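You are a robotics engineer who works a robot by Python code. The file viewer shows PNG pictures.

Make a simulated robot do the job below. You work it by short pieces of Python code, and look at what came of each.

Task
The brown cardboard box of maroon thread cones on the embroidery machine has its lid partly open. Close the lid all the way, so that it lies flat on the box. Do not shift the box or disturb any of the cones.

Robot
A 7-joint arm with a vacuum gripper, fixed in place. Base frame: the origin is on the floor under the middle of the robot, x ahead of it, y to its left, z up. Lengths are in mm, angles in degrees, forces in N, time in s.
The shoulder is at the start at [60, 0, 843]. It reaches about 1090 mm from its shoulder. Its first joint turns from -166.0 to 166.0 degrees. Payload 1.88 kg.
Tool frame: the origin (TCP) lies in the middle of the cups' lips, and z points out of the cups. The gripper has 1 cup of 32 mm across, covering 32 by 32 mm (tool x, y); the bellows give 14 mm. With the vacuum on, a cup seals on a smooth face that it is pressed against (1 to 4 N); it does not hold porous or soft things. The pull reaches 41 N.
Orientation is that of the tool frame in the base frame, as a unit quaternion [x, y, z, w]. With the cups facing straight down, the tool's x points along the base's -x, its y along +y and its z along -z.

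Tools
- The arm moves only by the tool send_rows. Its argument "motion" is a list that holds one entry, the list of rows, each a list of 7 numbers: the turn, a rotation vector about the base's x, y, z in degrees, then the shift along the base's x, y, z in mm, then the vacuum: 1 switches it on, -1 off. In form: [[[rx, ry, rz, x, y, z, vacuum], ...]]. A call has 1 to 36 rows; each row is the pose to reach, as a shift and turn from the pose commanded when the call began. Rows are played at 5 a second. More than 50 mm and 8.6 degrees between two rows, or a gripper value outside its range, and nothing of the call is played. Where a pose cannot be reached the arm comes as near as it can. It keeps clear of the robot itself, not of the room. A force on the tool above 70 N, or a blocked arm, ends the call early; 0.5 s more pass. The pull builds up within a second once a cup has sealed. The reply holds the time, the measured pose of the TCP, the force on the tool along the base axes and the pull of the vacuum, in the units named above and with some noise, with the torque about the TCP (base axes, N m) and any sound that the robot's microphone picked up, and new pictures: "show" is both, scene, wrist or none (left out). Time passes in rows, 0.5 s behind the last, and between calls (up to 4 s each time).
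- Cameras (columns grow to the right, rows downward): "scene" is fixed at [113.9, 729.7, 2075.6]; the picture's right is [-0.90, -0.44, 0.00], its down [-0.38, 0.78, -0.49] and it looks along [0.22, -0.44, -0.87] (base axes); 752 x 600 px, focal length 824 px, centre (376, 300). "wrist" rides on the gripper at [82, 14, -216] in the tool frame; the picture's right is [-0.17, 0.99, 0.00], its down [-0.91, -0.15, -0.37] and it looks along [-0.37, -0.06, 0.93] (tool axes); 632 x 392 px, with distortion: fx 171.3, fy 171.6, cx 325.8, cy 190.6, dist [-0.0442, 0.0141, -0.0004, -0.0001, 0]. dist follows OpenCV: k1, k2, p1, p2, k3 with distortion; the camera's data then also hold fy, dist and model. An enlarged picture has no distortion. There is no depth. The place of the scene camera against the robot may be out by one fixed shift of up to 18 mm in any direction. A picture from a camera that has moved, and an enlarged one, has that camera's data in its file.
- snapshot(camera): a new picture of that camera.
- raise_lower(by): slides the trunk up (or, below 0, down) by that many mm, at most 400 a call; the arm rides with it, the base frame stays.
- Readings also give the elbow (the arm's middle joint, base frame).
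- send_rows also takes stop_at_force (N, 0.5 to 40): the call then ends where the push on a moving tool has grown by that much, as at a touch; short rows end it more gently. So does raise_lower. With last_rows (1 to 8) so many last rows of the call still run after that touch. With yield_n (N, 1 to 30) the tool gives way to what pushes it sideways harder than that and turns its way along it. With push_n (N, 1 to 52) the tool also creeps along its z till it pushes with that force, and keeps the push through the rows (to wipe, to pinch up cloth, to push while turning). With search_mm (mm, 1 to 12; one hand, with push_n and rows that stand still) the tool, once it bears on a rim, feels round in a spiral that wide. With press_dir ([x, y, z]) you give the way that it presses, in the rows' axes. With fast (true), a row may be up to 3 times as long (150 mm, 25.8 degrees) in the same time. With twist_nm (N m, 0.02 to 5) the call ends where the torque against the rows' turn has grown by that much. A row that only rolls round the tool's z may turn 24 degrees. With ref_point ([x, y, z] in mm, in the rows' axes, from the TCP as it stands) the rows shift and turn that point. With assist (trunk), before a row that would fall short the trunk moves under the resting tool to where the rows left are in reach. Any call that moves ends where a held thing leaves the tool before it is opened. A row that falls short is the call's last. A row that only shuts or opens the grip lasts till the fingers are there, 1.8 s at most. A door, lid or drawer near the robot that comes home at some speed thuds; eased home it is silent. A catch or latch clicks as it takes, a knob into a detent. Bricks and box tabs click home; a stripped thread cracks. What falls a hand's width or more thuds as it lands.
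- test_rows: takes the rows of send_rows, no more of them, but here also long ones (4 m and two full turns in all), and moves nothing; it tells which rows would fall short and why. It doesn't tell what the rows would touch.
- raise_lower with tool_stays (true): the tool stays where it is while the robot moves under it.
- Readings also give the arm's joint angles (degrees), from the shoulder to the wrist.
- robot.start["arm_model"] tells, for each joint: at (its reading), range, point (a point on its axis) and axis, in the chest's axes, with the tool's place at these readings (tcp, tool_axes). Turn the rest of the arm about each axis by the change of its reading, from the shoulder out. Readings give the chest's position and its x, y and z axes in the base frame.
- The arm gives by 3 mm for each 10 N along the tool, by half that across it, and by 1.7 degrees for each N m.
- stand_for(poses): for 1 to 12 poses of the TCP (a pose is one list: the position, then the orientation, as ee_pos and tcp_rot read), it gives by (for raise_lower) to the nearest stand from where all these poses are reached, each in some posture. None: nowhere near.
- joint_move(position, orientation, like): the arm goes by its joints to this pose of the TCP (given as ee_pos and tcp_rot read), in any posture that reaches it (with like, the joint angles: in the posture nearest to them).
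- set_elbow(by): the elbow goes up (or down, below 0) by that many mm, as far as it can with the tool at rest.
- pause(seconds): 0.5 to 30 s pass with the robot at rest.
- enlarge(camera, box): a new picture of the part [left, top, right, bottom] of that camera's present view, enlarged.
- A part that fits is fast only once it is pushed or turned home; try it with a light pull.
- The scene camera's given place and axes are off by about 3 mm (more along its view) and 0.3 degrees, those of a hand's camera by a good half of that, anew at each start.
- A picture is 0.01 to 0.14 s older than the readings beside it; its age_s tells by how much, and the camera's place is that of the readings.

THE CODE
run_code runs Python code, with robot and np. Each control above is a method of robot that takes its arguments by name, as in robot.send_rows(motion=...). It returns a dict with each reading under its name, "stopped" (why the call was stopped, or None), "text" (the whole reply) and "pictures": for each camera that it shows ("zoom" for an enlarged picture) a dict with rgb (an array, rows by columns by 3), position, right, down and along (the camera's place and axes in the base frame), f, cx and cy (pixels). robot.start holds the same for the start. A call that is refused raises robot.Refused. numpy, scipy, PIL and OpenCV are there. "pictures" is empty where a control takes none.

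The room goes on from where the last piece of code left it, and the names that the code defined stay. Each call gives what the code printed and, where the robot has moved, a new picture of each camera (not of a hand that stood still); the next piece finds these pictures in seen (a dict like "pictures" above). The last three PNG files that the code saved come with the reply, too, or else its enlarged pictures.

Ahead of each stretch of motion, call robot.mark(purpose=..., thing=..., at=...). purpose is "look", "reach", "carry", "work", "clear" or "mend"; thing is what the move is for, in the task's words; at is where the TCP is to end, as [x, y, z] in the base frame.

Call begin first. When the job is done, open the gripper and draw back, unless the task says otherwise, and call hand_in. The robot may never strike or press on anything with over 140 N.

Request:
begin()

```text
The code runs in /workdir/runs/start0.
time: 0.0
ee_pos: [514.4, 44.6, 1115.8]
tcp_rot: [0.001, 1.0, 0.0, 0.0]
wrist_force: [0.1, 1.2, -0.1]
wrist_torque: [-0.01, 0.01, -0.01]
pull: 0.2
joint angles: [-5.5, 17.0, -8.1, 55.5, -66.3, 155.3, -60.8]
elbow: [182.9, 11.6, 1221.8]
trunk travel left (down, up): [-286.0, 304.0]
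chest position: [0.3, -0.1, 842.4]
chest axes: [[1.0, 0.0, -0.0004], [0.0, 1.0, -0.0004], [0.0004, 0.0004, 1.0]]
at 0 s; pictures: scene, wrist
```

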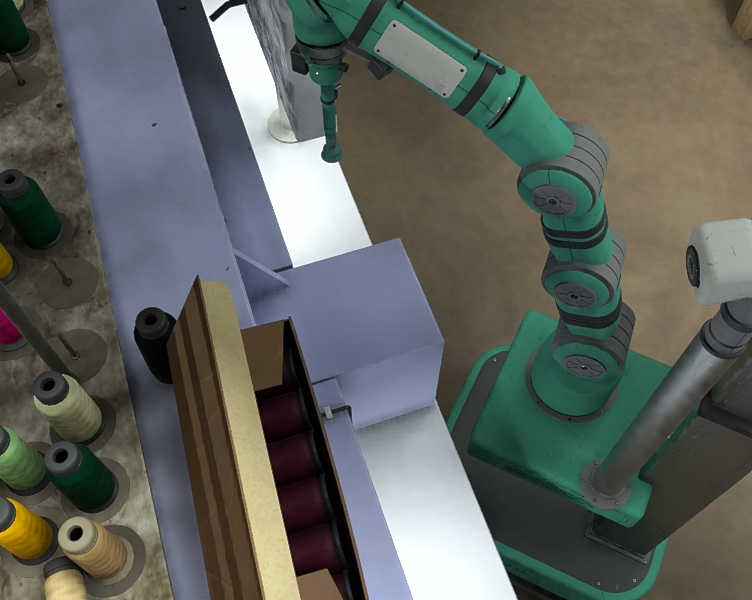

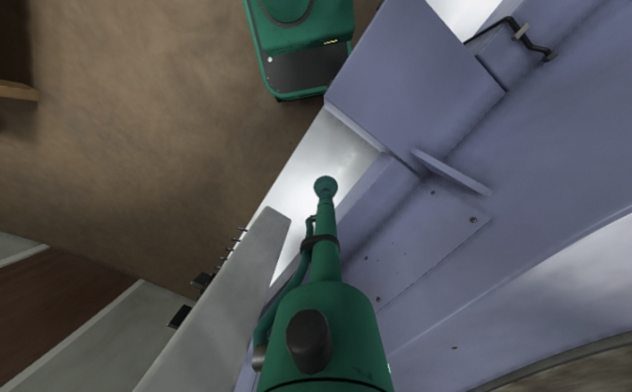

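```python
import json
from PIL import Image
s=robot.start
for k,v in s.items():
    if k!='pictures': print(k, v)
for c,p in s['pictures'].items():
    print(c,{k:v for k,v in p.items() if k!='rgb'})
r=robot.enlarge(camera='scene',box=[110,250,460,600])
Image.fromarray(r['pictures']['zoom']['rgb']).save('z1.png')
print({k:v for k,v in r['pictures']['zoom'].items() if k!='rgb'})
r=robot.enlarge(camera='scene',box=[130,260,330,420])
Image.fromarray(r['pictures']['zoom']['rgb']).save('z2.png')
r=robot.enlarge(camera='scene',box=[180,440,380,600])
Image.fromarray(r['pictures']['zoom']['rgb']).save('z3.png')
```

```text
stopped None
text time: 0.0
ee_pos: [514.4, 44.6, 1115.8]
tcp_rot: [0.001, 1.0, 0.0, 0.0]
wrist_force: [0.1, 1.2, -0.1]
wrist_torque: [-0.01, 0.01, -0.01]
pull: 0.2
joint angles: [-5.5, 17.0, -8.1, 55.5, -66.3, 155.3, -60.8]
elbow: [182.9, 11.6, 1221.8]
trunk travel left (down, up): [-286.0, 304.0]
chest position: [0.3, -0.1, 842.4]
chest axes: [[1.0, 0.0, -0.0004], [0.0, 1.0, -0.0004], [0.0004, 0.0004, 1.0]]
time 0.0
ee_pos [514.4, 44.6, 1115.8]
tcp_rot [0.001, 1.0, 0.0, 0.0]
wrist_force [0.1, 1.2, -0.1]
wrist_torque [-0.01, 0.01, -0.01]
pull 0.2
joint angles [-5.5, 17.0, -8.1, 55.5, -66.3, 155.3, -60.8]
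elbow [182.9, 11.6, 1221.8]
trunk travel left (down, up) [-286.0, 304.0]
chest position [0.3, -0.1, 842.4]
chest axes [[1.0, 0.0, -0.0004], [0.0, 1.0, -0.0004], [0.0004, 0.0004, 1.0]]
arm_model {'at': [-5.54, 16.99, -8.09, 55.53, -66.33, 155.31, -60.77], 'range': [[-164.0, 164.0], [-84.0, 118.0], [-26.0, 95.0], [2.0, 147.0], [-164.0, 164.0], [-164.0, 164.0], [-172.0, 172.0]], 'point': [[59.7, -0.3, -172.4], [59.7, -0.4, 0.6], [117.2, 5.1, 190.3], [186.5, 11.8, 380.0], [279.4, 20.8, 468.6], [512.9, 43.4, 580.9], [513.0, 43.4, 510.9]], 'axis': [[0.0004, 0.0004, -1.0], [-0.0966, 0.9953, 0.0004], [-0.0966, 0.9953, 0.0004], [-0.0966, 0.9953, 0.0004], [0.8977, 0.0869, 0.432], [0.7564, 0.4228, -0.4991], [0.0008, 0.001, -1.0]], 'slides': [False, False, False, False, False, False, False], 'tcp': [513.2, 43.7, 274.9], 'tool_axes': [[-1.0, 0.0007, -0.0008], [0.0007, 1.0, 0.001], [0.0008, 0.001, -1.0]]}
scene {'position': array([ 113.9,  729.7, 2075.6]), 'right': array([-0.8968, -0.4425,  0.    ]), 'down': array([-0.3846,  0.7794, -0.4945]), 'along': array([ 0.2188, -0.4435, -0.8692]), 'f': 824.2, 'cx': 376.0, 'cy': 300.0, 'age_s': 0.065}
wrist {'position': array([ 430.9,   58.9, 1332.5]), 'right': array([1.657e-01, 9.862e-01, 7.000e-04]), 'down': array([ 0.9143, -0.1539,  0.3748]), 'along': array([ 0.3697, -0.0614, -0.9271]), 'f': 171.3, 'cx': 325.8, 'cy': 190.6, 'fy': 171.6, 'dist': array([-0.0442,  0.0141, -0.0004, -0.0001,  0.    ]), 'model': 'radial', 'age_s': 0.093}
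{'position': array([ 113.9,  729.7, 2075.6]), 'right': array([-0.8968, -0.4425,  0.    ]), 'down': array([-0.3846,  0.7794, -0.4945]), 'along': array([ 0.2188, -0.4435, -0.8692]), 'f': 1413.0, 'cx': 532.0, 'cy': 85.7, 'age_s': 0.065}
at 0 s; pictures: z1.png, z2.png, z3.png
```

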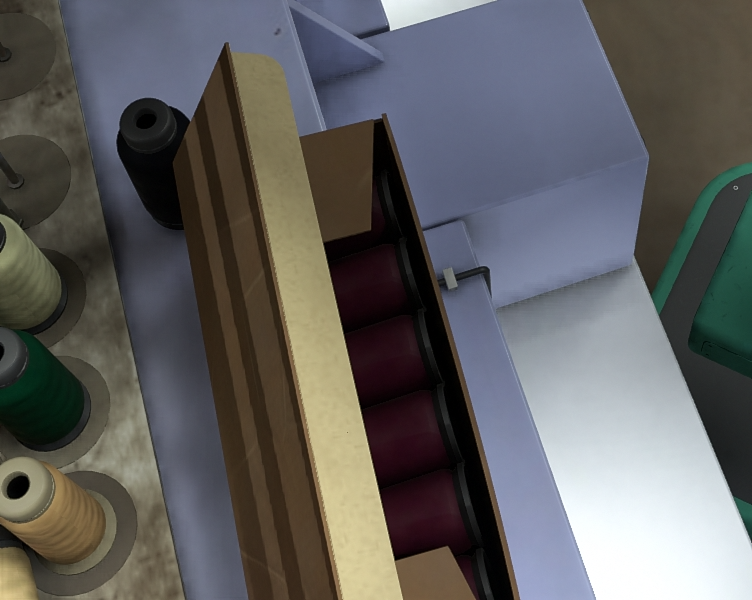

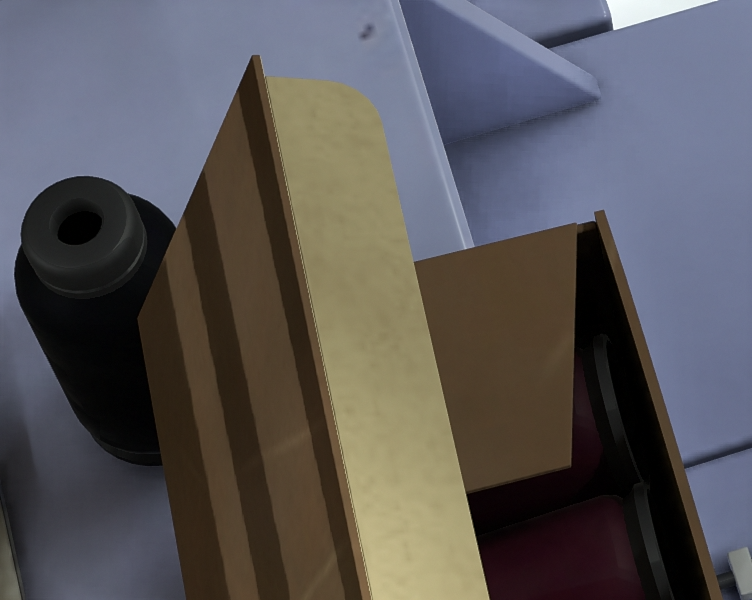

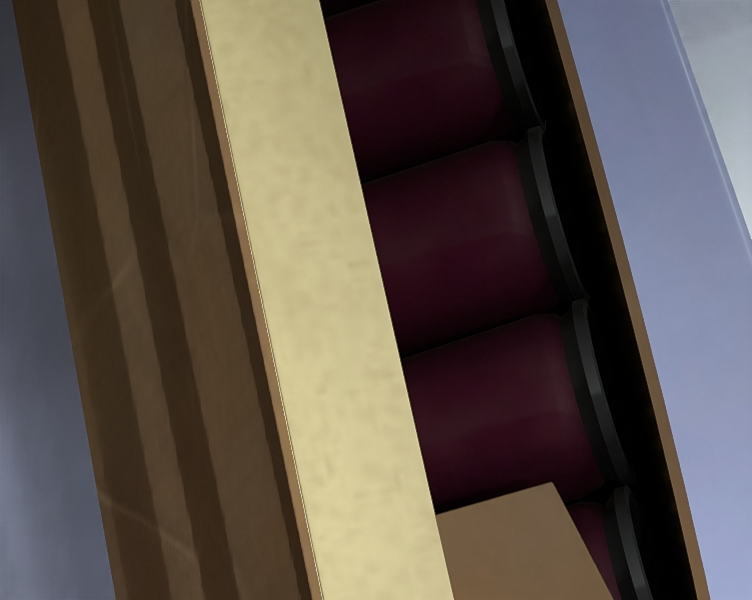

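```python
import cv2
def ray(p,u,v):
    if 'dist' in p and p.get('dist') is not None:
        K=np.array([[p['f'],0,p['cx']],[0,p.get('fy',p['f']),p['cy']],[0,0,1]])
        xy=cv2.undistortPointsIter(np.array([[[u,v]]],float),K,np.array(p['dist']),None,None,(3,100,1e-9))[0,0]
    else:
        xy=[(u-p['cx'])/p['f'],(v-p['cy'])/p['f']]
    d=np.array(p['along'])+xy[0]*np.array(p['right'])+xy[1]*np.array(p['down'])
    return np.array(p['position'],float),d/np.linalg.norm(d)
def tri(*rs):
    A=np.zeros((3,3));b=np.zeros(3)
    for o,d in rs:
        M=np.eye(3)-np.outer(d,d);A+=M;b+=M@o
    x=np.linalg.solve(A,b)
    return x,[np.linalg.norm(np.cross(x-o,d)) for o,d in rs]
def atz(p,u,v,z):
    o,d=ray(p,u,v);return o+d*(z-o[2])/d[2]
def proj(p,X):
    X=np.atleast_2d(np.array(X,float))-p['position']
    c=np.stack([X@p['right'],X@p['down'],X@p['along']],1)
    if p.get('dist') is not None:
        K=np.array([[p['f'],0,p['cx']],[0,p.get('fy',p['f']),p['cy']],[0,0,1]])
        return cv2.projectPoints(c,np.zeros(3),np.zeros(3),K,np.array(p['dist']))[0][:,0]
    return np.stack([p['cx']+p['f']*c[:,0]/c[:,2],p['cy']+p['f']*c[:,1]/c[:,2]],1)
S0=s['pictures']['scene'];W0=s['pictures']['wrist']
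Image.fromarray(W0['rgb']).resize((1580,980),Image.LANCZOS).save('w0.png')
Image.fromarray(S0['rgb']).resize((1504,1200),Image.LANCZOS).save('s0.png')
r=robot.enlarge(camera='wrist',box=[316,0,632,220])
Image.fromarray(r['pictures']['zoom']['rgb']).save('z3.png')
for n,a,b in [('gusset tip',(290,284),(413,151)),('gusset top',(234,250),(491,193)),('blue corner',(400,239),(324,97)),('clip',(327,412),(521,32))]:
    print(n,tri(ray(S0,*a),ray(W0,*b)))
print(proj(S0,s['ee_pos']),proj(W0,s['ee_pos']))
```

```text
gusset tip (array([ 510.76332954,  215.659551  , 1004.27272305]), [np.float64(1.6652478301100704), np.float64(1.6652478301099378)])
gusset top (array([ 556.84363609,  263.25759902, 1128.86405375]), [np.float64(4.100920823092689), np.float64(4.1009208230928165)])
blue corner (array([ 395.0733184 ,   65.00767266, 1003.22884309]), [np.float64(4.452674248546506), np.float64(4.4526742485464545)])
clip (array([ 359.13574609,  373.68603784, 1009.47067289]), [np.float64(5.29015316346882), np.float64(5.290153163468699)])
[[338.33687341 156.52113627]] [[325.49192973 188.6274254 ]]
at 0 s; pictures: w0.png, s0.png, z3.png
```

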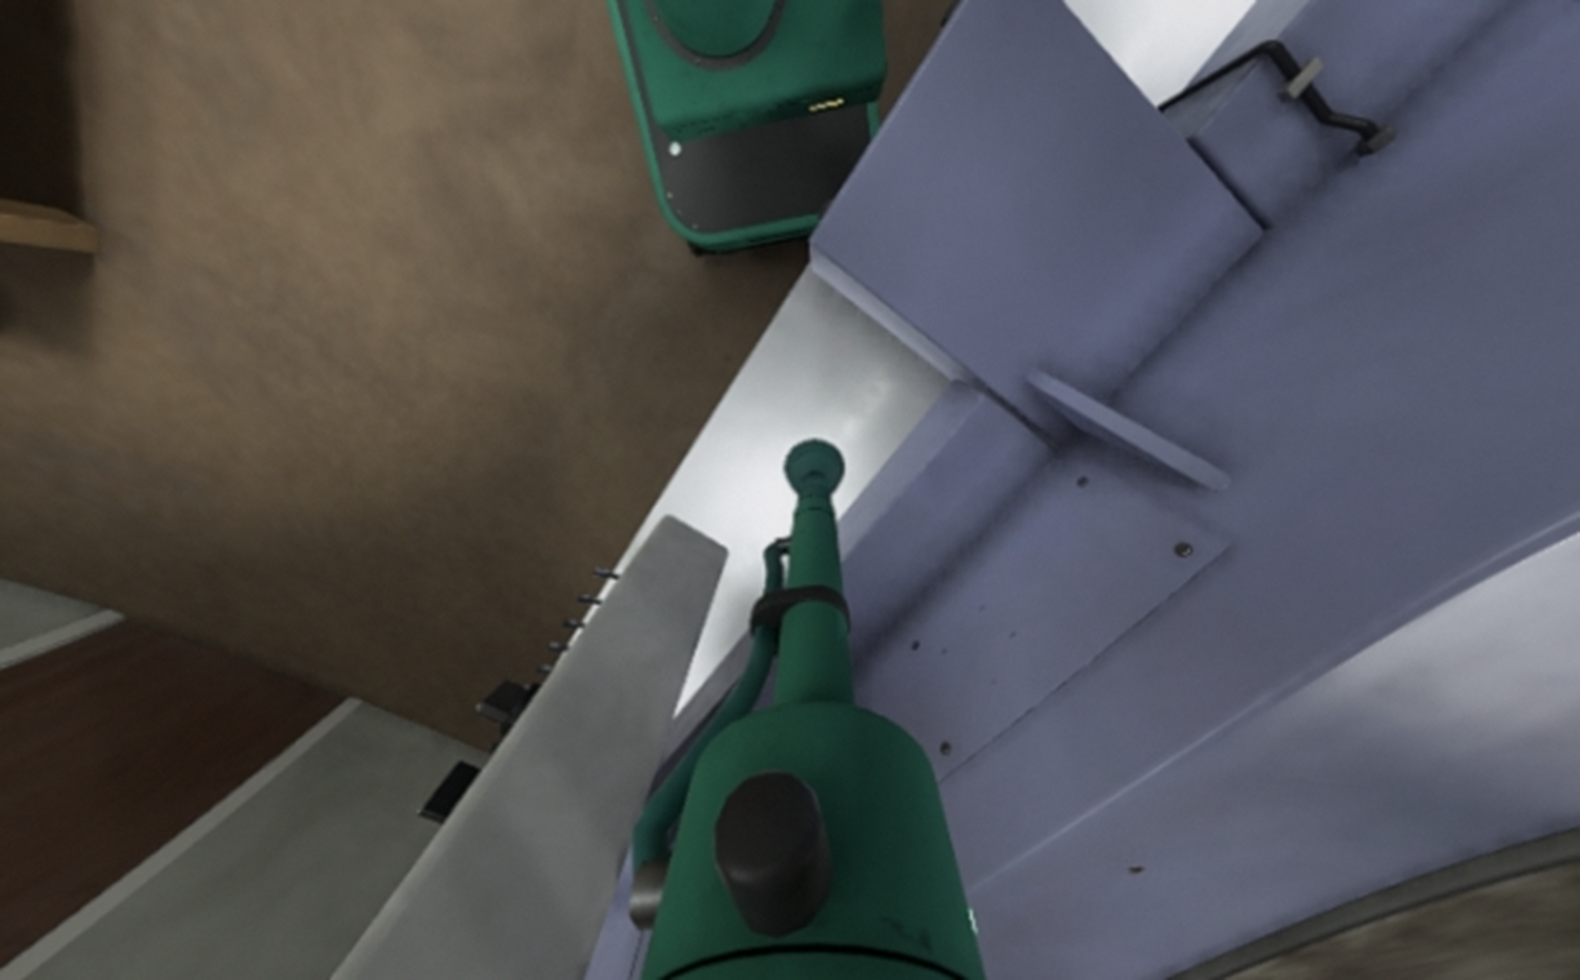

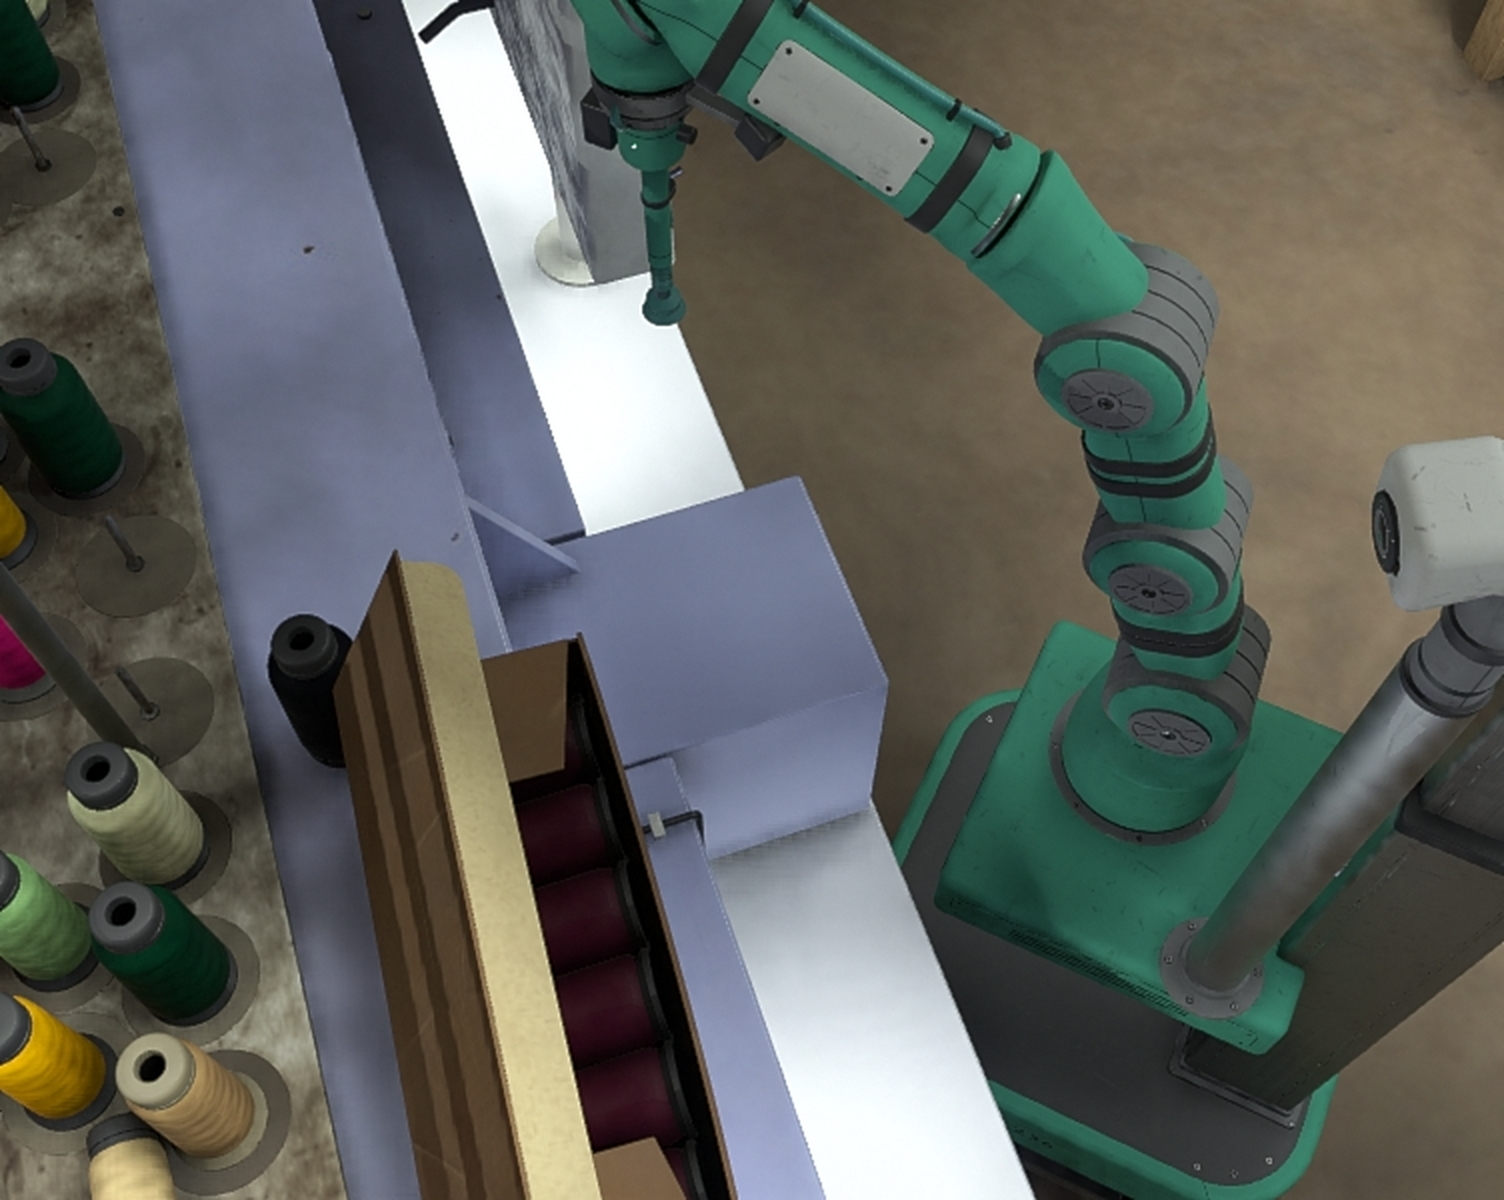

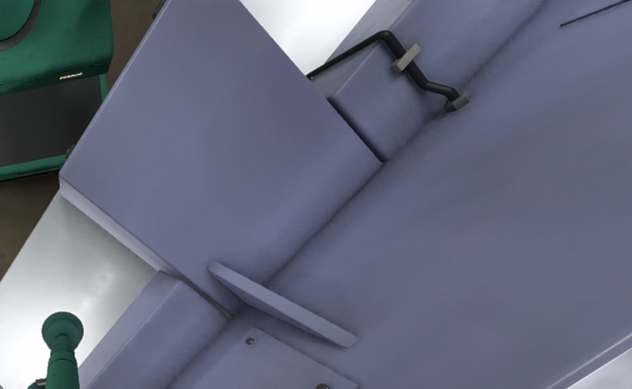

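```python
np.set_printoptions(precision=1,suppress=True)
print(tri(ray(S0,154.2,124.8),ray(W0,454,347.5)))
zb=tri(ray(S0,154.2,124.8),ray(W0,454,347.5))[0][2]
for n,a in [('beam front edge',(157,0)),('beam front edge',(254,324)),('beam back',(47,0)),('beam back',(172,598)),('black cone base',(172,365))]:
    print(n,atz(S0,*a,zb))
def z2(u,v): return 130+u*200/752, 260+v*160/600
def z3(u,v): return 180+u*200/752, 440+v*160/600
for h in (60,70,80):
    print(h)
    for n,a in [('front corner',z2(600,212)),('front edge',z3(703,598)),('hinge corner',z2(139,318)),('hinge edge',z3(115,598))]:
        print(n,atz(S0,*a,zb+h))
for h in (150,170,190,210):
    print(h,atz(S0,*z2(255,56),zb+h),atz(S0,*z3(318,598),zb+h),atz(S0,*z3(452,598),zb+h))
r=robot.enlarge(camera='scene',box=[280,40,405,170])
Image.fromarray(r['pictures']['zoom']['rgb']).save('z1.png')
print(proj(r['pictures']['zoom'],s['ee_pos']))
```

```text
(array([ 724.7,  177.4, 1211.5]), [np.float64(2.057291393722761), np.float64(2.0572913937228345)])
beam front edge [ 862.5  -34.6 1211.5]
beam front edge [ 446.7  382.2 1211.5]
beam back [1012.5   39.4 1211.5]
beam back [ 362.7  686.7 1211.5]
black cone base [ 504.4  470.4 1211.5]
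60
front corner [ 393.   380.8 1271.5]
front edge [ 182.   610.5 1271.5]
hinge corner [ 495.6  470.4 1271.5]
hinge edge [ 312.5  674.9 1271.5]
70
front corner [ 389.5  385.1 1281.5]
front edge [ 181.2  612.  1281.5]
hinge corner [ 490.8  473.7 1281.5]
hinge edge [ 310.   675.6 1281.5]
80
front corner [ 386.   389.5 1291.5]
front edge [ 180.3  613.5 1291.5]
hinge corner [ 486.1  476.9 1291.5]
hinge edge [ 307.5  676.2 1291.5]
150 [ 468.7  419.1 1361.5] [ 250.3  661.3 1361.5] [ 223.9  648.3 1361.5]
170 [ 458.7  427.8 1381.5] [ 246.4  663.2 1381.5] [ 220.8  650.5 1381.5]
190 [ 448.8  436.5 1401.5] [ 242.6  665.1 1401.5] [ 217.7  652.8 1401.5]
210 [ 438.9  445.2 1421.5] [ 238.8  667.  1421.5] [ 214.6  655.1 1421.5]
[[356.8 537.8]]
at 0 s; pictures: z1.png
```

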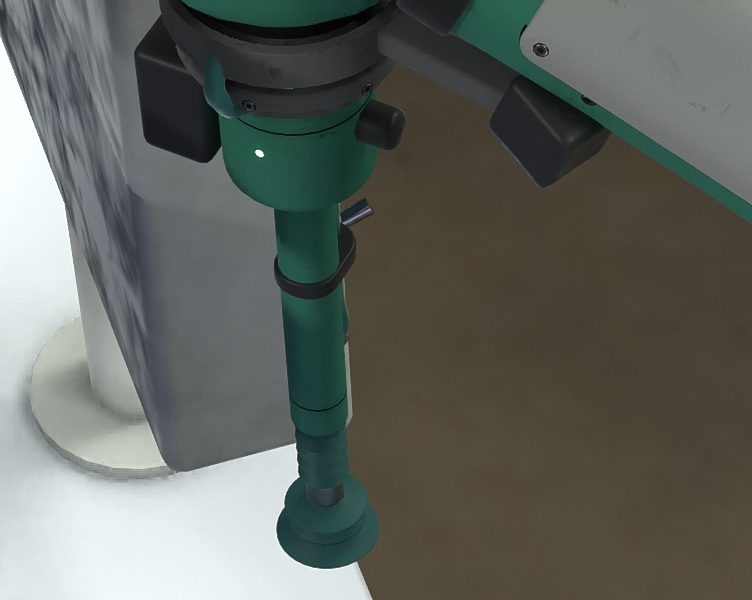

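```python
from scipy.spatial.transform import Rotation as Rot
u=np.array([-0.672,0.741,0]);u/=np.linalg.norm(u);n=np.array([u[1],-u[0],0]);ez=np.array([0,0,1.])
H0=np.array([483,470,1285.])
Rdown=Rot.from_quat([0,1,0,0])
yaw=np.degrees(np.arctan2(n[1],n[0]))
def ori(tilt,side=0,yw=None):
    return Rot.from_rotvec(np.radians(side)*n)*Rot.from_rotvec(-np.radians(tilt)*u)*Rot.from_euler('z',yaw if yw is None else yw,degrees=True)*Rdown
print(yaw,ori(25).apply([0,0,1]).round(2).tolist())
for a in (120,160,200):
  for t in (15,20,25,30):
    P=[list(H0+a*u-25*n+145*ez)+list(ori(t).as_quat()),list(H0+a*u-90*n)+list(ori(0).as_quat())]
    try:
        print(a,t,robot.stand_for(poses=[[float(x) for x in p] for p in P])['text'])
    except robot.Refused as e: print(e)
for i,b in enumerate([[150,265,275,365],[225,300,350,400],[250,500,375,600]]):
    r=robot.enlarge(camera='scene',box=b); globals()['SZ%d'%i]=r['pictures']['zoom']
    Image.fromarray((255*(r['pictures']['zoom']['rgb']/255.)**0.7).astype('uint8')).save('z%d.png'%(i+1))
```

```text
42.20433768287575 [0.31, 0.28, -0.91]
120 15 by: None
120 20 by: None
120 25 by: None
120 30 by: 300.0
160 15 by: None
160 20 by: None
160 25 by: None
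160 30 by: None
200 15 by: None
200 20 by: None
200 25 by: None
200 30 by: None
at 0 s; pictures: scene, wrist, z1.png, z2.png, z3.png
```

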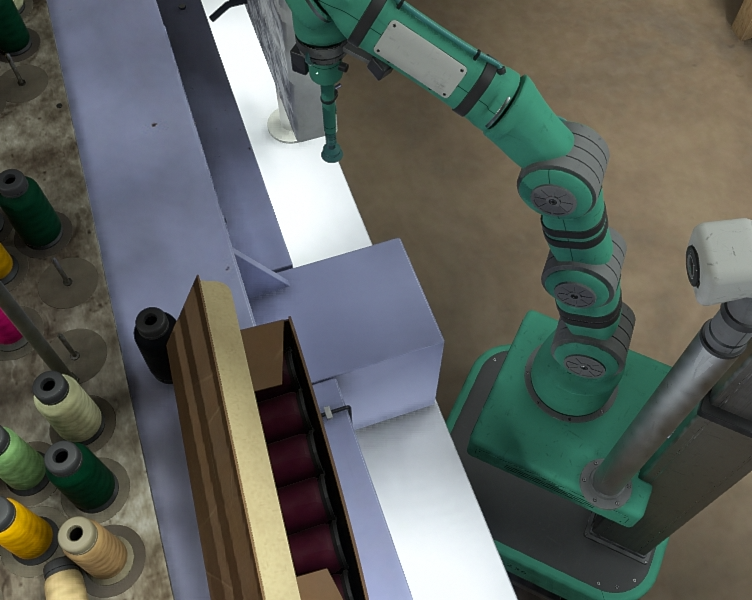

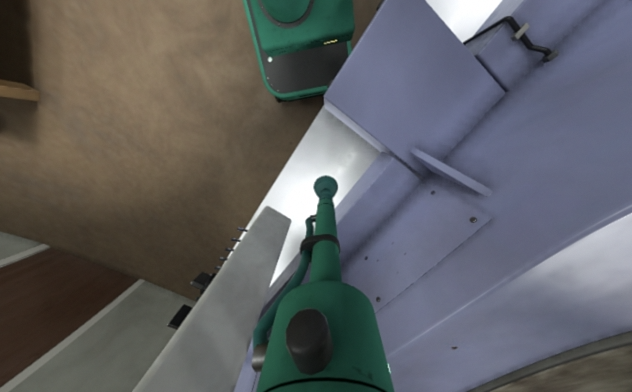

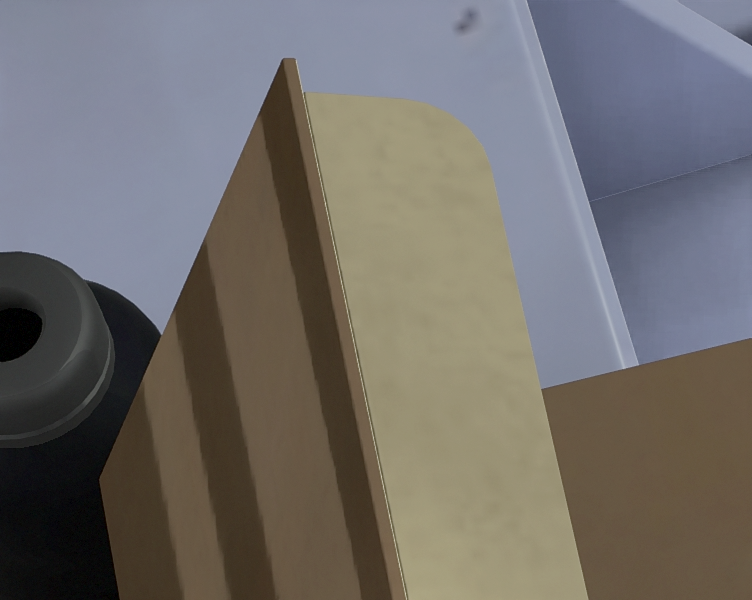

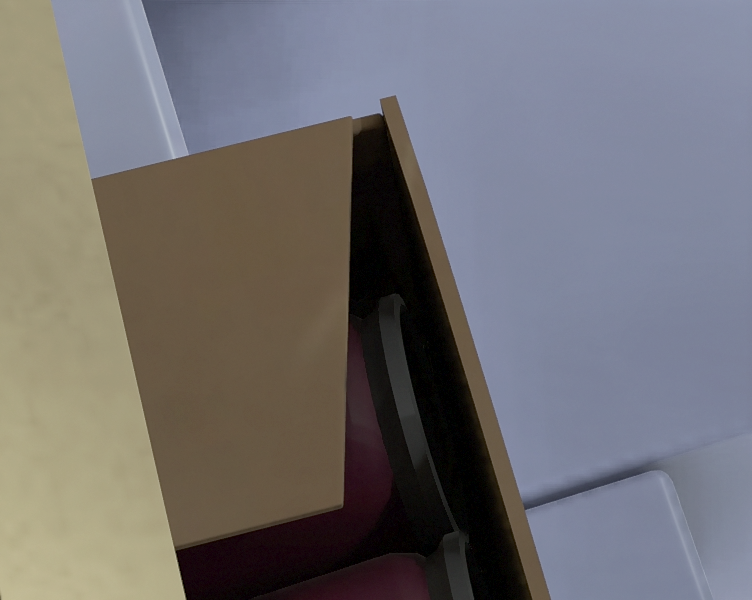

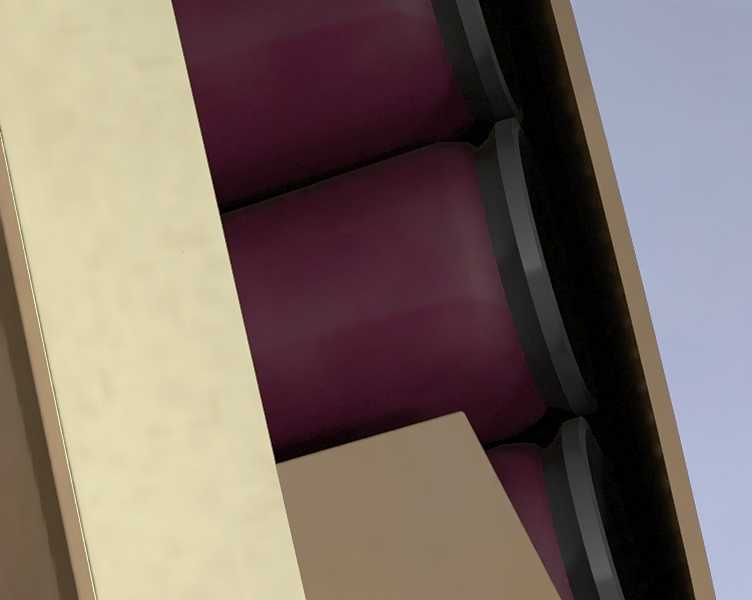

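```python
robot.mark(purpose='reach',thing='lid of the brown cardboard box',at=[514,45,1416])
r=robot.raise_lower(by=300)
print(r['text'])
```

```text
time: 4.0
ee_pos: [514.3, 44.7, 1414.4]
tcp_rot: [0.001, 1.0, 0.0, 0.0]
wrist_force: [0.9, -0.1, -0.4]
wrist_torque: [-0.01, 0.03, -0.01]
pull: 0.1
joint angles: [-5.6, 17.0, -8.2, 55.8, -66.2, 155.1, -60.6]
elbow: [186.9, 12.6, 1523.2]
trunk travel left (down, up): [-586.0, 4.0]
chest position: [1.8, 1.0, 1141.5]
chest axes: [[1.0, 0.0, -0.0004], [0.0, 1.0, -0.0005], [0.0004, 0.0005, 1.0]]
at 4 s; pictures: scene, wrist
```

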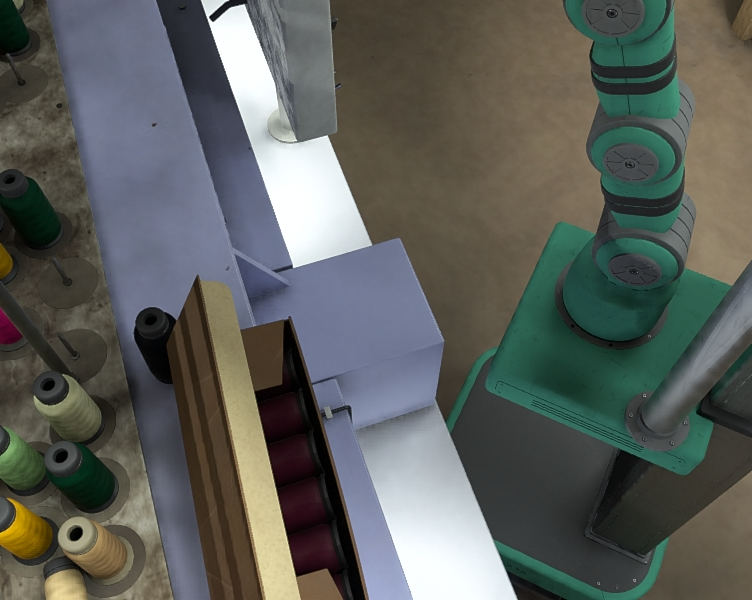

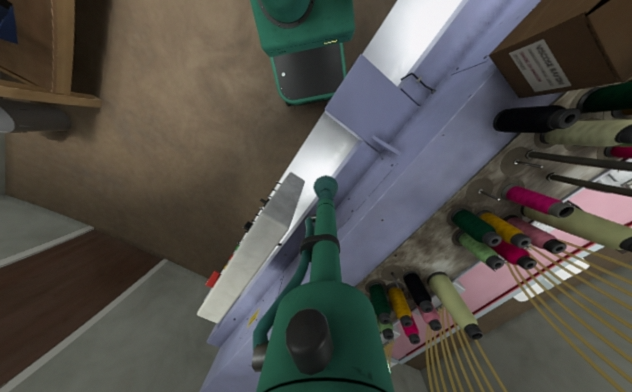

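```python
W1=seen['wrist'];S1=seen['scene']
def sv(p,name,g=0.6,k=1):
    im=Image.fromarray((255*(p['rgb']/255.)**g).astype('uint8'))
    if k!=1: im=im.resize((int(im.width*k),int(im.height*k)),Image.LANCZOS)
    im.save(name)
r=robot.enlarge(camera='wrist',box=[460,0,632,140]);WZ1=r['pictures']['zoom'];sv(WZ1,'z1.png',k=2)
print({k:v for k,v in WZ1.items() if k!='rgb'})
sv(W1,'w1.png',k=2.5)
```

```text
{'position': array([ 431.6,   58.9, 1631.1]), 'right': array([ 0.2,  1. , -0. ]), 'down': array([ 0.9, -0.2,  0.4]), 'along': array([ 0.4, -0.1, -0.9]), 'f': 455.9, 'cx': -272.6, 'cy': 522.6, 'age_s': 0.075}
at 4 s; pictures: z1.png, w1.png
```

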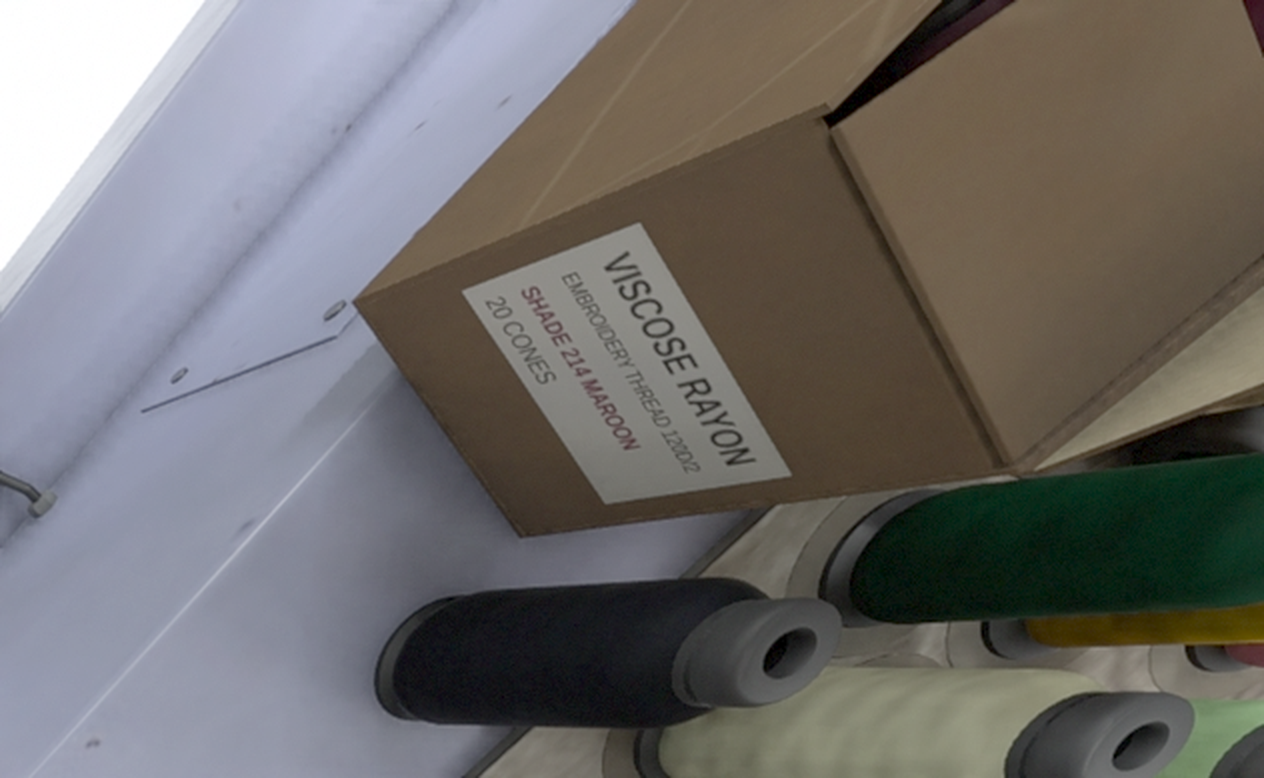

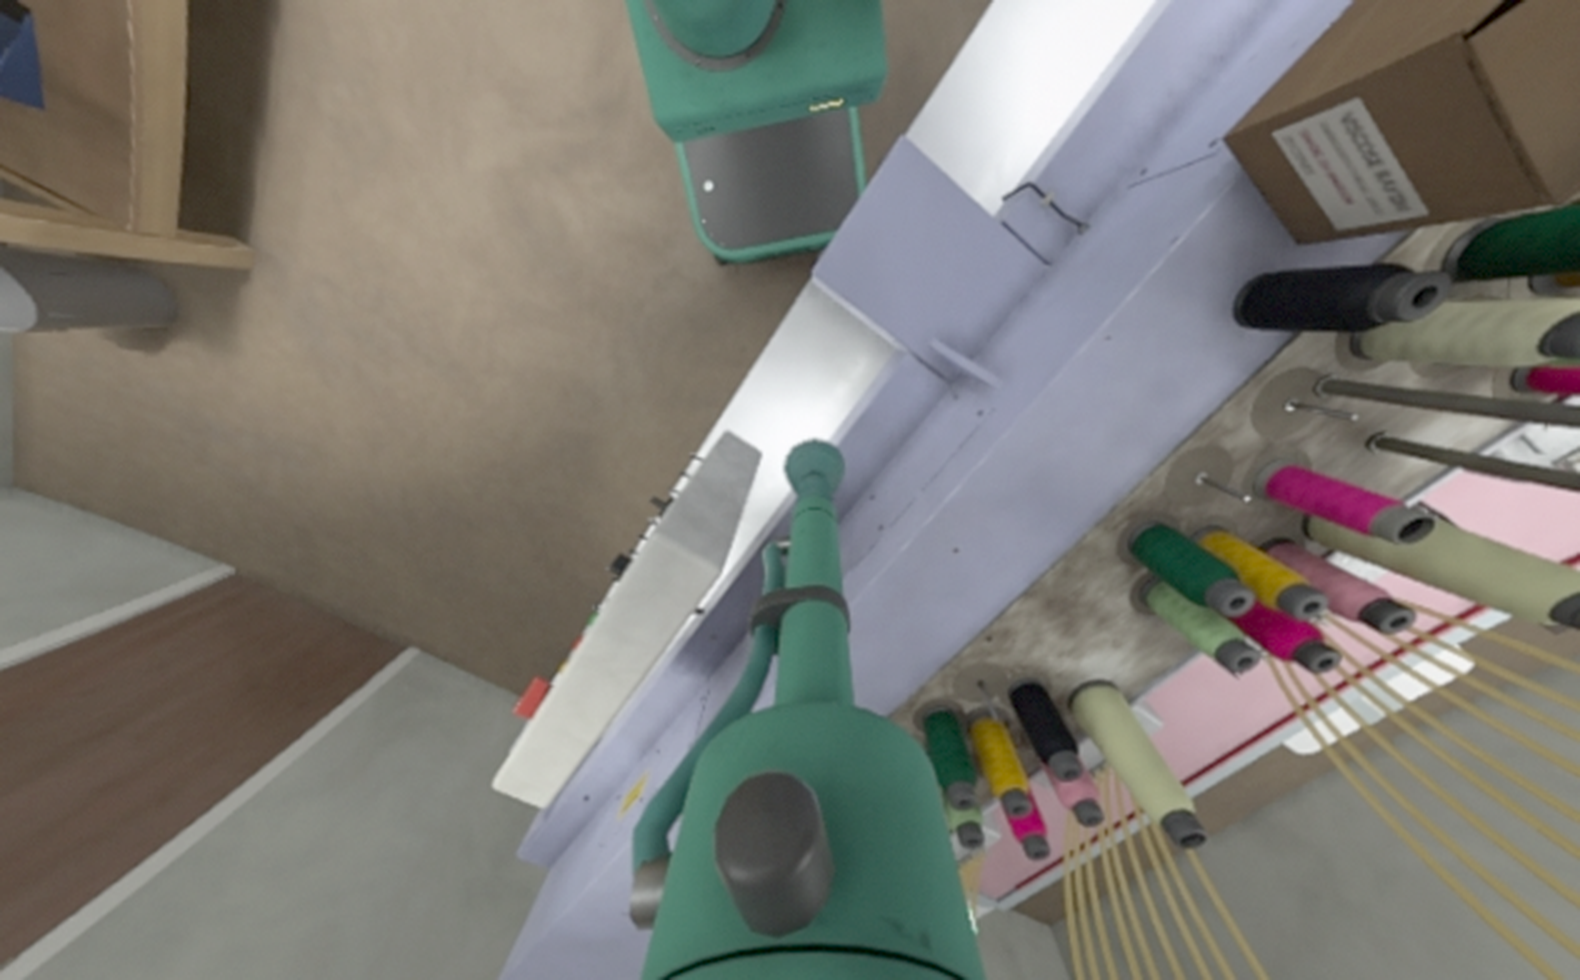

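```python
from scipy.optimize import least_squares
def sh(p,d):
    q=dict(p);q['position']=np.array(p['position'])+d;return q
obs={
'spot':[(S0,(154.2,124.8),1),(W0,(454,347.5),0),(W1,(955/2.5,550/2.5),0)],
'spot2':[(SZ0,(467,21),1),(WZ1,(93/2,743/2),0)],
'front':[(SZ1,(396,96),1),(WZ1,(826/2,104/2),0)],
'hinge':[(SZ0,(100,478),1),(WZ1,(1022/2,478/2),0)],
'dust':[(SZ1,(352,117),1),(WZ1,(840/2,126/2),0)],
'black':[(S0,z2(79,228),1),(WZ1,(790/2,653/2),0)],
'bluecorner':[(S0,(799/2,477/2),1),(W0,(811/2.5,240/2.5),0),(W1,(813/2.5,272/2.5),0)],
'bluecorner2':[(S0,(887/2,682/2),1),(W1,(906/2.5,136/2.5),0)],
'palecone':[(S0,(95/2,768/2),1),(WZ1,(1140/2,745/2),0)],
'greencone':[(S0,(21/2,359/2),1),(W1,(1238/2.5,602/2.5),0)],
}
tcp_px=(280+ (328-376)/4.615+62.5, 40+527/4.615)
def res(d):
    out=[]
    for k,o in obs.items():
        rs=[ray(sh(p,d) if sc else p,*px) for p,px,sc in o]
        x,_=tri(*rs)
        for oo,dd in rs: out+=list(np.cross(x-oo,dd))
    oo,dd=ray(sh(S0,d),*tcp_px); out+=list(2*np.cross(np.array(s['ee_pos'])-oo,dd))
    return np.array(out+list(d*0.1))
dS=least_squares(res,np.zeros(3)).x;print(dS,tcp_px)
PT={}
for k,o in obs.items():
    x,e=tri(*[ray(sh(p,dS) if sc else p,*px) for p,px,sc in o]);PT[k]=x;print(k,x,np.array(e))
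zb=PT['spot2'][2]
print(atz(WZ1,354/2,301/2,zb),atz(WZ1,521/2,537/2,zb),atz(WZ1,397/2,372/2,zb),atz(WZ1,25/2,772/2,zb))
zt=PT['front'][2]
a=atz(sh(SZ1,dS),396,96,zt);b=atz(sh(SZ2,dS),715,598,zt);print(a,b,((b-a)/np.linalg.norm(b-a)).tolist())
a=atz(sh(SZ0,dS),100,478,zt);b=atz(sh(S0,dS),*z3(115,598),zt);print(a,b,((b-a)/np.linalg.norm(b-a)).tolist())
```

```text
[-8.  -3.7 -4.6] (332.09913326110507, 154.192849404117)
spot [ 714.2  174.8 1213. ] [0.9 1.  1.4]
spot2 [ 503.8  328.9 1213.4] [0.4 0.4]
front [ 359.   408.1 1340.6] [0.4 0.4]
hinge [ 452.7  490.8 1341.3] [0.1 0.1]
dust [ 363.8  414.3 1339.6] [0.2 0.2]
black [ 492.3  468.8 1322.6] [0.9 0.9]
bluecorner [ 390.5   64.  1000.7] [1.1 1.  0.2]
bluecorner2 [ 257.8  200.3 1003.9] [1.4 1.4]
palecone [ 537.9  575.  1331.6] [0.1 0.1]
greencone [ 731.3  390.3 1330.8] [0.4 0.4]
[ 358.7  410.  1213.4] [ 450.7  491.7 1213.4] [ 384.4  430.5 1213.4] [ 511.1  300.3 1213.4]
[ 358.6  408.  1340.6] [ 166.2  617.1 1340.6] [-0.676974522446305, 0.7360064510305583, -8.002065865555697e-16]
[ 453.1  490.6 1340.6] [ 286.3  676.2 1340.6] [-0.6683674026803872, 0.743831308183699, 0.0]
at 4 s; pictures: none, as the robot has not moved
```

```python
u=np.array([-0.672,0.740,0]);u/=np.linalg.norm(u);n=np.array([u[1],-u[0],0]);yaw=np.degrees(np.arctan2(n[1],n[0]))
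H0=PT['hinge'].copy()
def B(p): p=np.array(p)-H0; return np.array([p@u,p@n,p[2]])
def Wd(a,b,c): return H0+a*u+b*n+c*ez
def atu(p,px,a):
    o,d=ray(p,*px);t=(a-(o-H0)@u)/(d@u);return o+t*d
print('front',B(PT['front']))
Z=sh(SZ0,dS)
for a in (-2,0,2):
    q=B(atu(Z,(284,58),a));print('lid corner',q,np.hypot(q[1],q[2]),np.degrees(np.arctan2(q[2],-q[1])),B(atu(Z,(296,58),a)))
for a in (3,4,5,6,7):
    print(a,B(atu(Z,(304,92),a)),B(atu(Z,(400,99),a)),B(atu(Z,(479,105),a)))
for z in (0,10,20):
    print(z,B(atz(sh(SZ1,dS),343,505,1340+z)),B(atz(sh(SZ2,dS),464,411,1340+z)))
M=s['arm_model']
chest=np.array([1.8,1.0,1141.5])
def fk(q,allp=False):
    R=Rot.identity();t=np.zeros(3);pts=[]
    for i in range(7):
        p=np.array(M['point'][i]);ax=np.array(M['axis'][i]);ax=ax/np.linalg.norm(ax)
        pts.append(R.apply(p)+t+chest)
        Ri=Rot.from_rotvec(ax*np.radians(q[i]-M['at'][i]))
        t=t+R.apply(p-Ri.apply(p));R=R*Ri
    P=R.apply(M['tcp'])+t+chest;O=R*Rot.from_matrix(np.array(M['tool_axes']).T)
    return (P,O,np.array(pts)) if allp else (P,O)
lo,hi=np.array(M['range']).T
def ik(P,O,q0):
    def f(q):
        p,o=fk(q);return np.r_[p-P,300*(o*O.inv()).as_rotvec(),0.003*(q-q0)]
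    r=least_squares(f,np.clip(q0,lo+3.1,hi-3.1),bounds=(lo+3,hi-3));return r.x,np.linalg.norm(r.fun[:6])
qn=np.array([-5.6, 17.0, -8.2, 55.8, -66.2, 155.1, -60.6])
print(fk(qn)[0],B(chest+[60,0,0]))
for name,pp in [('over',(150,-30,135)),('touch',(150,-25,95)),('mid',(150,-75,55)),('closed',(150,-85,0))]:
    for t in (0,10,20,30,40,50,60):
        P=Wd(*pp);O=ori(t);w=P-306*O.apply([0,0,1])
        d=np.linalg.norm(w-chest-[60,0,0])
        print(name,t,round(d),robot.stand_for(poses=[[float(x) for x in list(P)+list(O.as_quat())]])['text'] if d<800 else '')
```

```text
front [   1.8 -125.    -0.7]
lid corner [ -2.  -51.1 106.6] 118.18066921145522 64.38680607558882 [ -2.  -52.7 105.8]
lid corner [  0.  -51.3 109.6] 121.03224328966742 64.91101853911621 [ -0.  -53.  108.9]
lid corner [  2.  -51.6 112.7] 123.89348193482937 65.41105858083777 [  2.  -53.2 111.9]
3 [  3.  -52.7 104.1] [  3.  -65.7  96.1] [  3.  -76.6  89.3]
4 [  4.  -52.8 105.6] [  4.  -65.8  97.7] [  4.  -76.7  90.9]
5 [  5.  -53.  107.2] [  5.  -65.9  99.2] [  5.  -76.7  92.5]
6 [  6.  -53.1 108.7] [  6.  -66.  100.8] [  6.  -76.8  94.1]
7 [  7.  -53.2 110.3] [  7.  -66.  102.4] [  7.  -76.8  95.7]
0 [  72.2 -100.2   -1.3] [251.4 -99.5  -1.3]
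10 [  76.8 -100.2    8.7] [253.6 -99.5   8.7]
20 [  81.4 -100.2   18.7] [255.7 -99.4  18.7]
[ 514.8   44.9 1415.5] [ -99.8 -618.6 -199.8]
over 0 905 
over 10 868 
over 20 827 
over 30 782 by: None
over 40 735 by: 0.0
over 50 686 by: 0.0
over 60 636 by: 0.0
touch 0 881 
touch 10 843 
touch 20 800 
touch 30 755 by: None
touch 40 707 by: 0.0
touch 50 658 by: 0.0
touch 60 609 by: 0.0
mid 0 820 
mid 10 782 by: None
mid 20 741 by: 0.0
mid 30 697 by: 0.0
mid 40 650 by: 0.0
mid 50 602 by: 0.0
mid 60 553 by: 0.0
closed 0 777 by: None
closed 10 738 by: 0.0
closed 20 696 by: 0.0
closed 30 651 by: 0.0
closed 40 604 by: 0.0
closed 50 556 by: 0.0
closed 60 509 by: 0.0
at 4 s; pictures: scene, wrist
```

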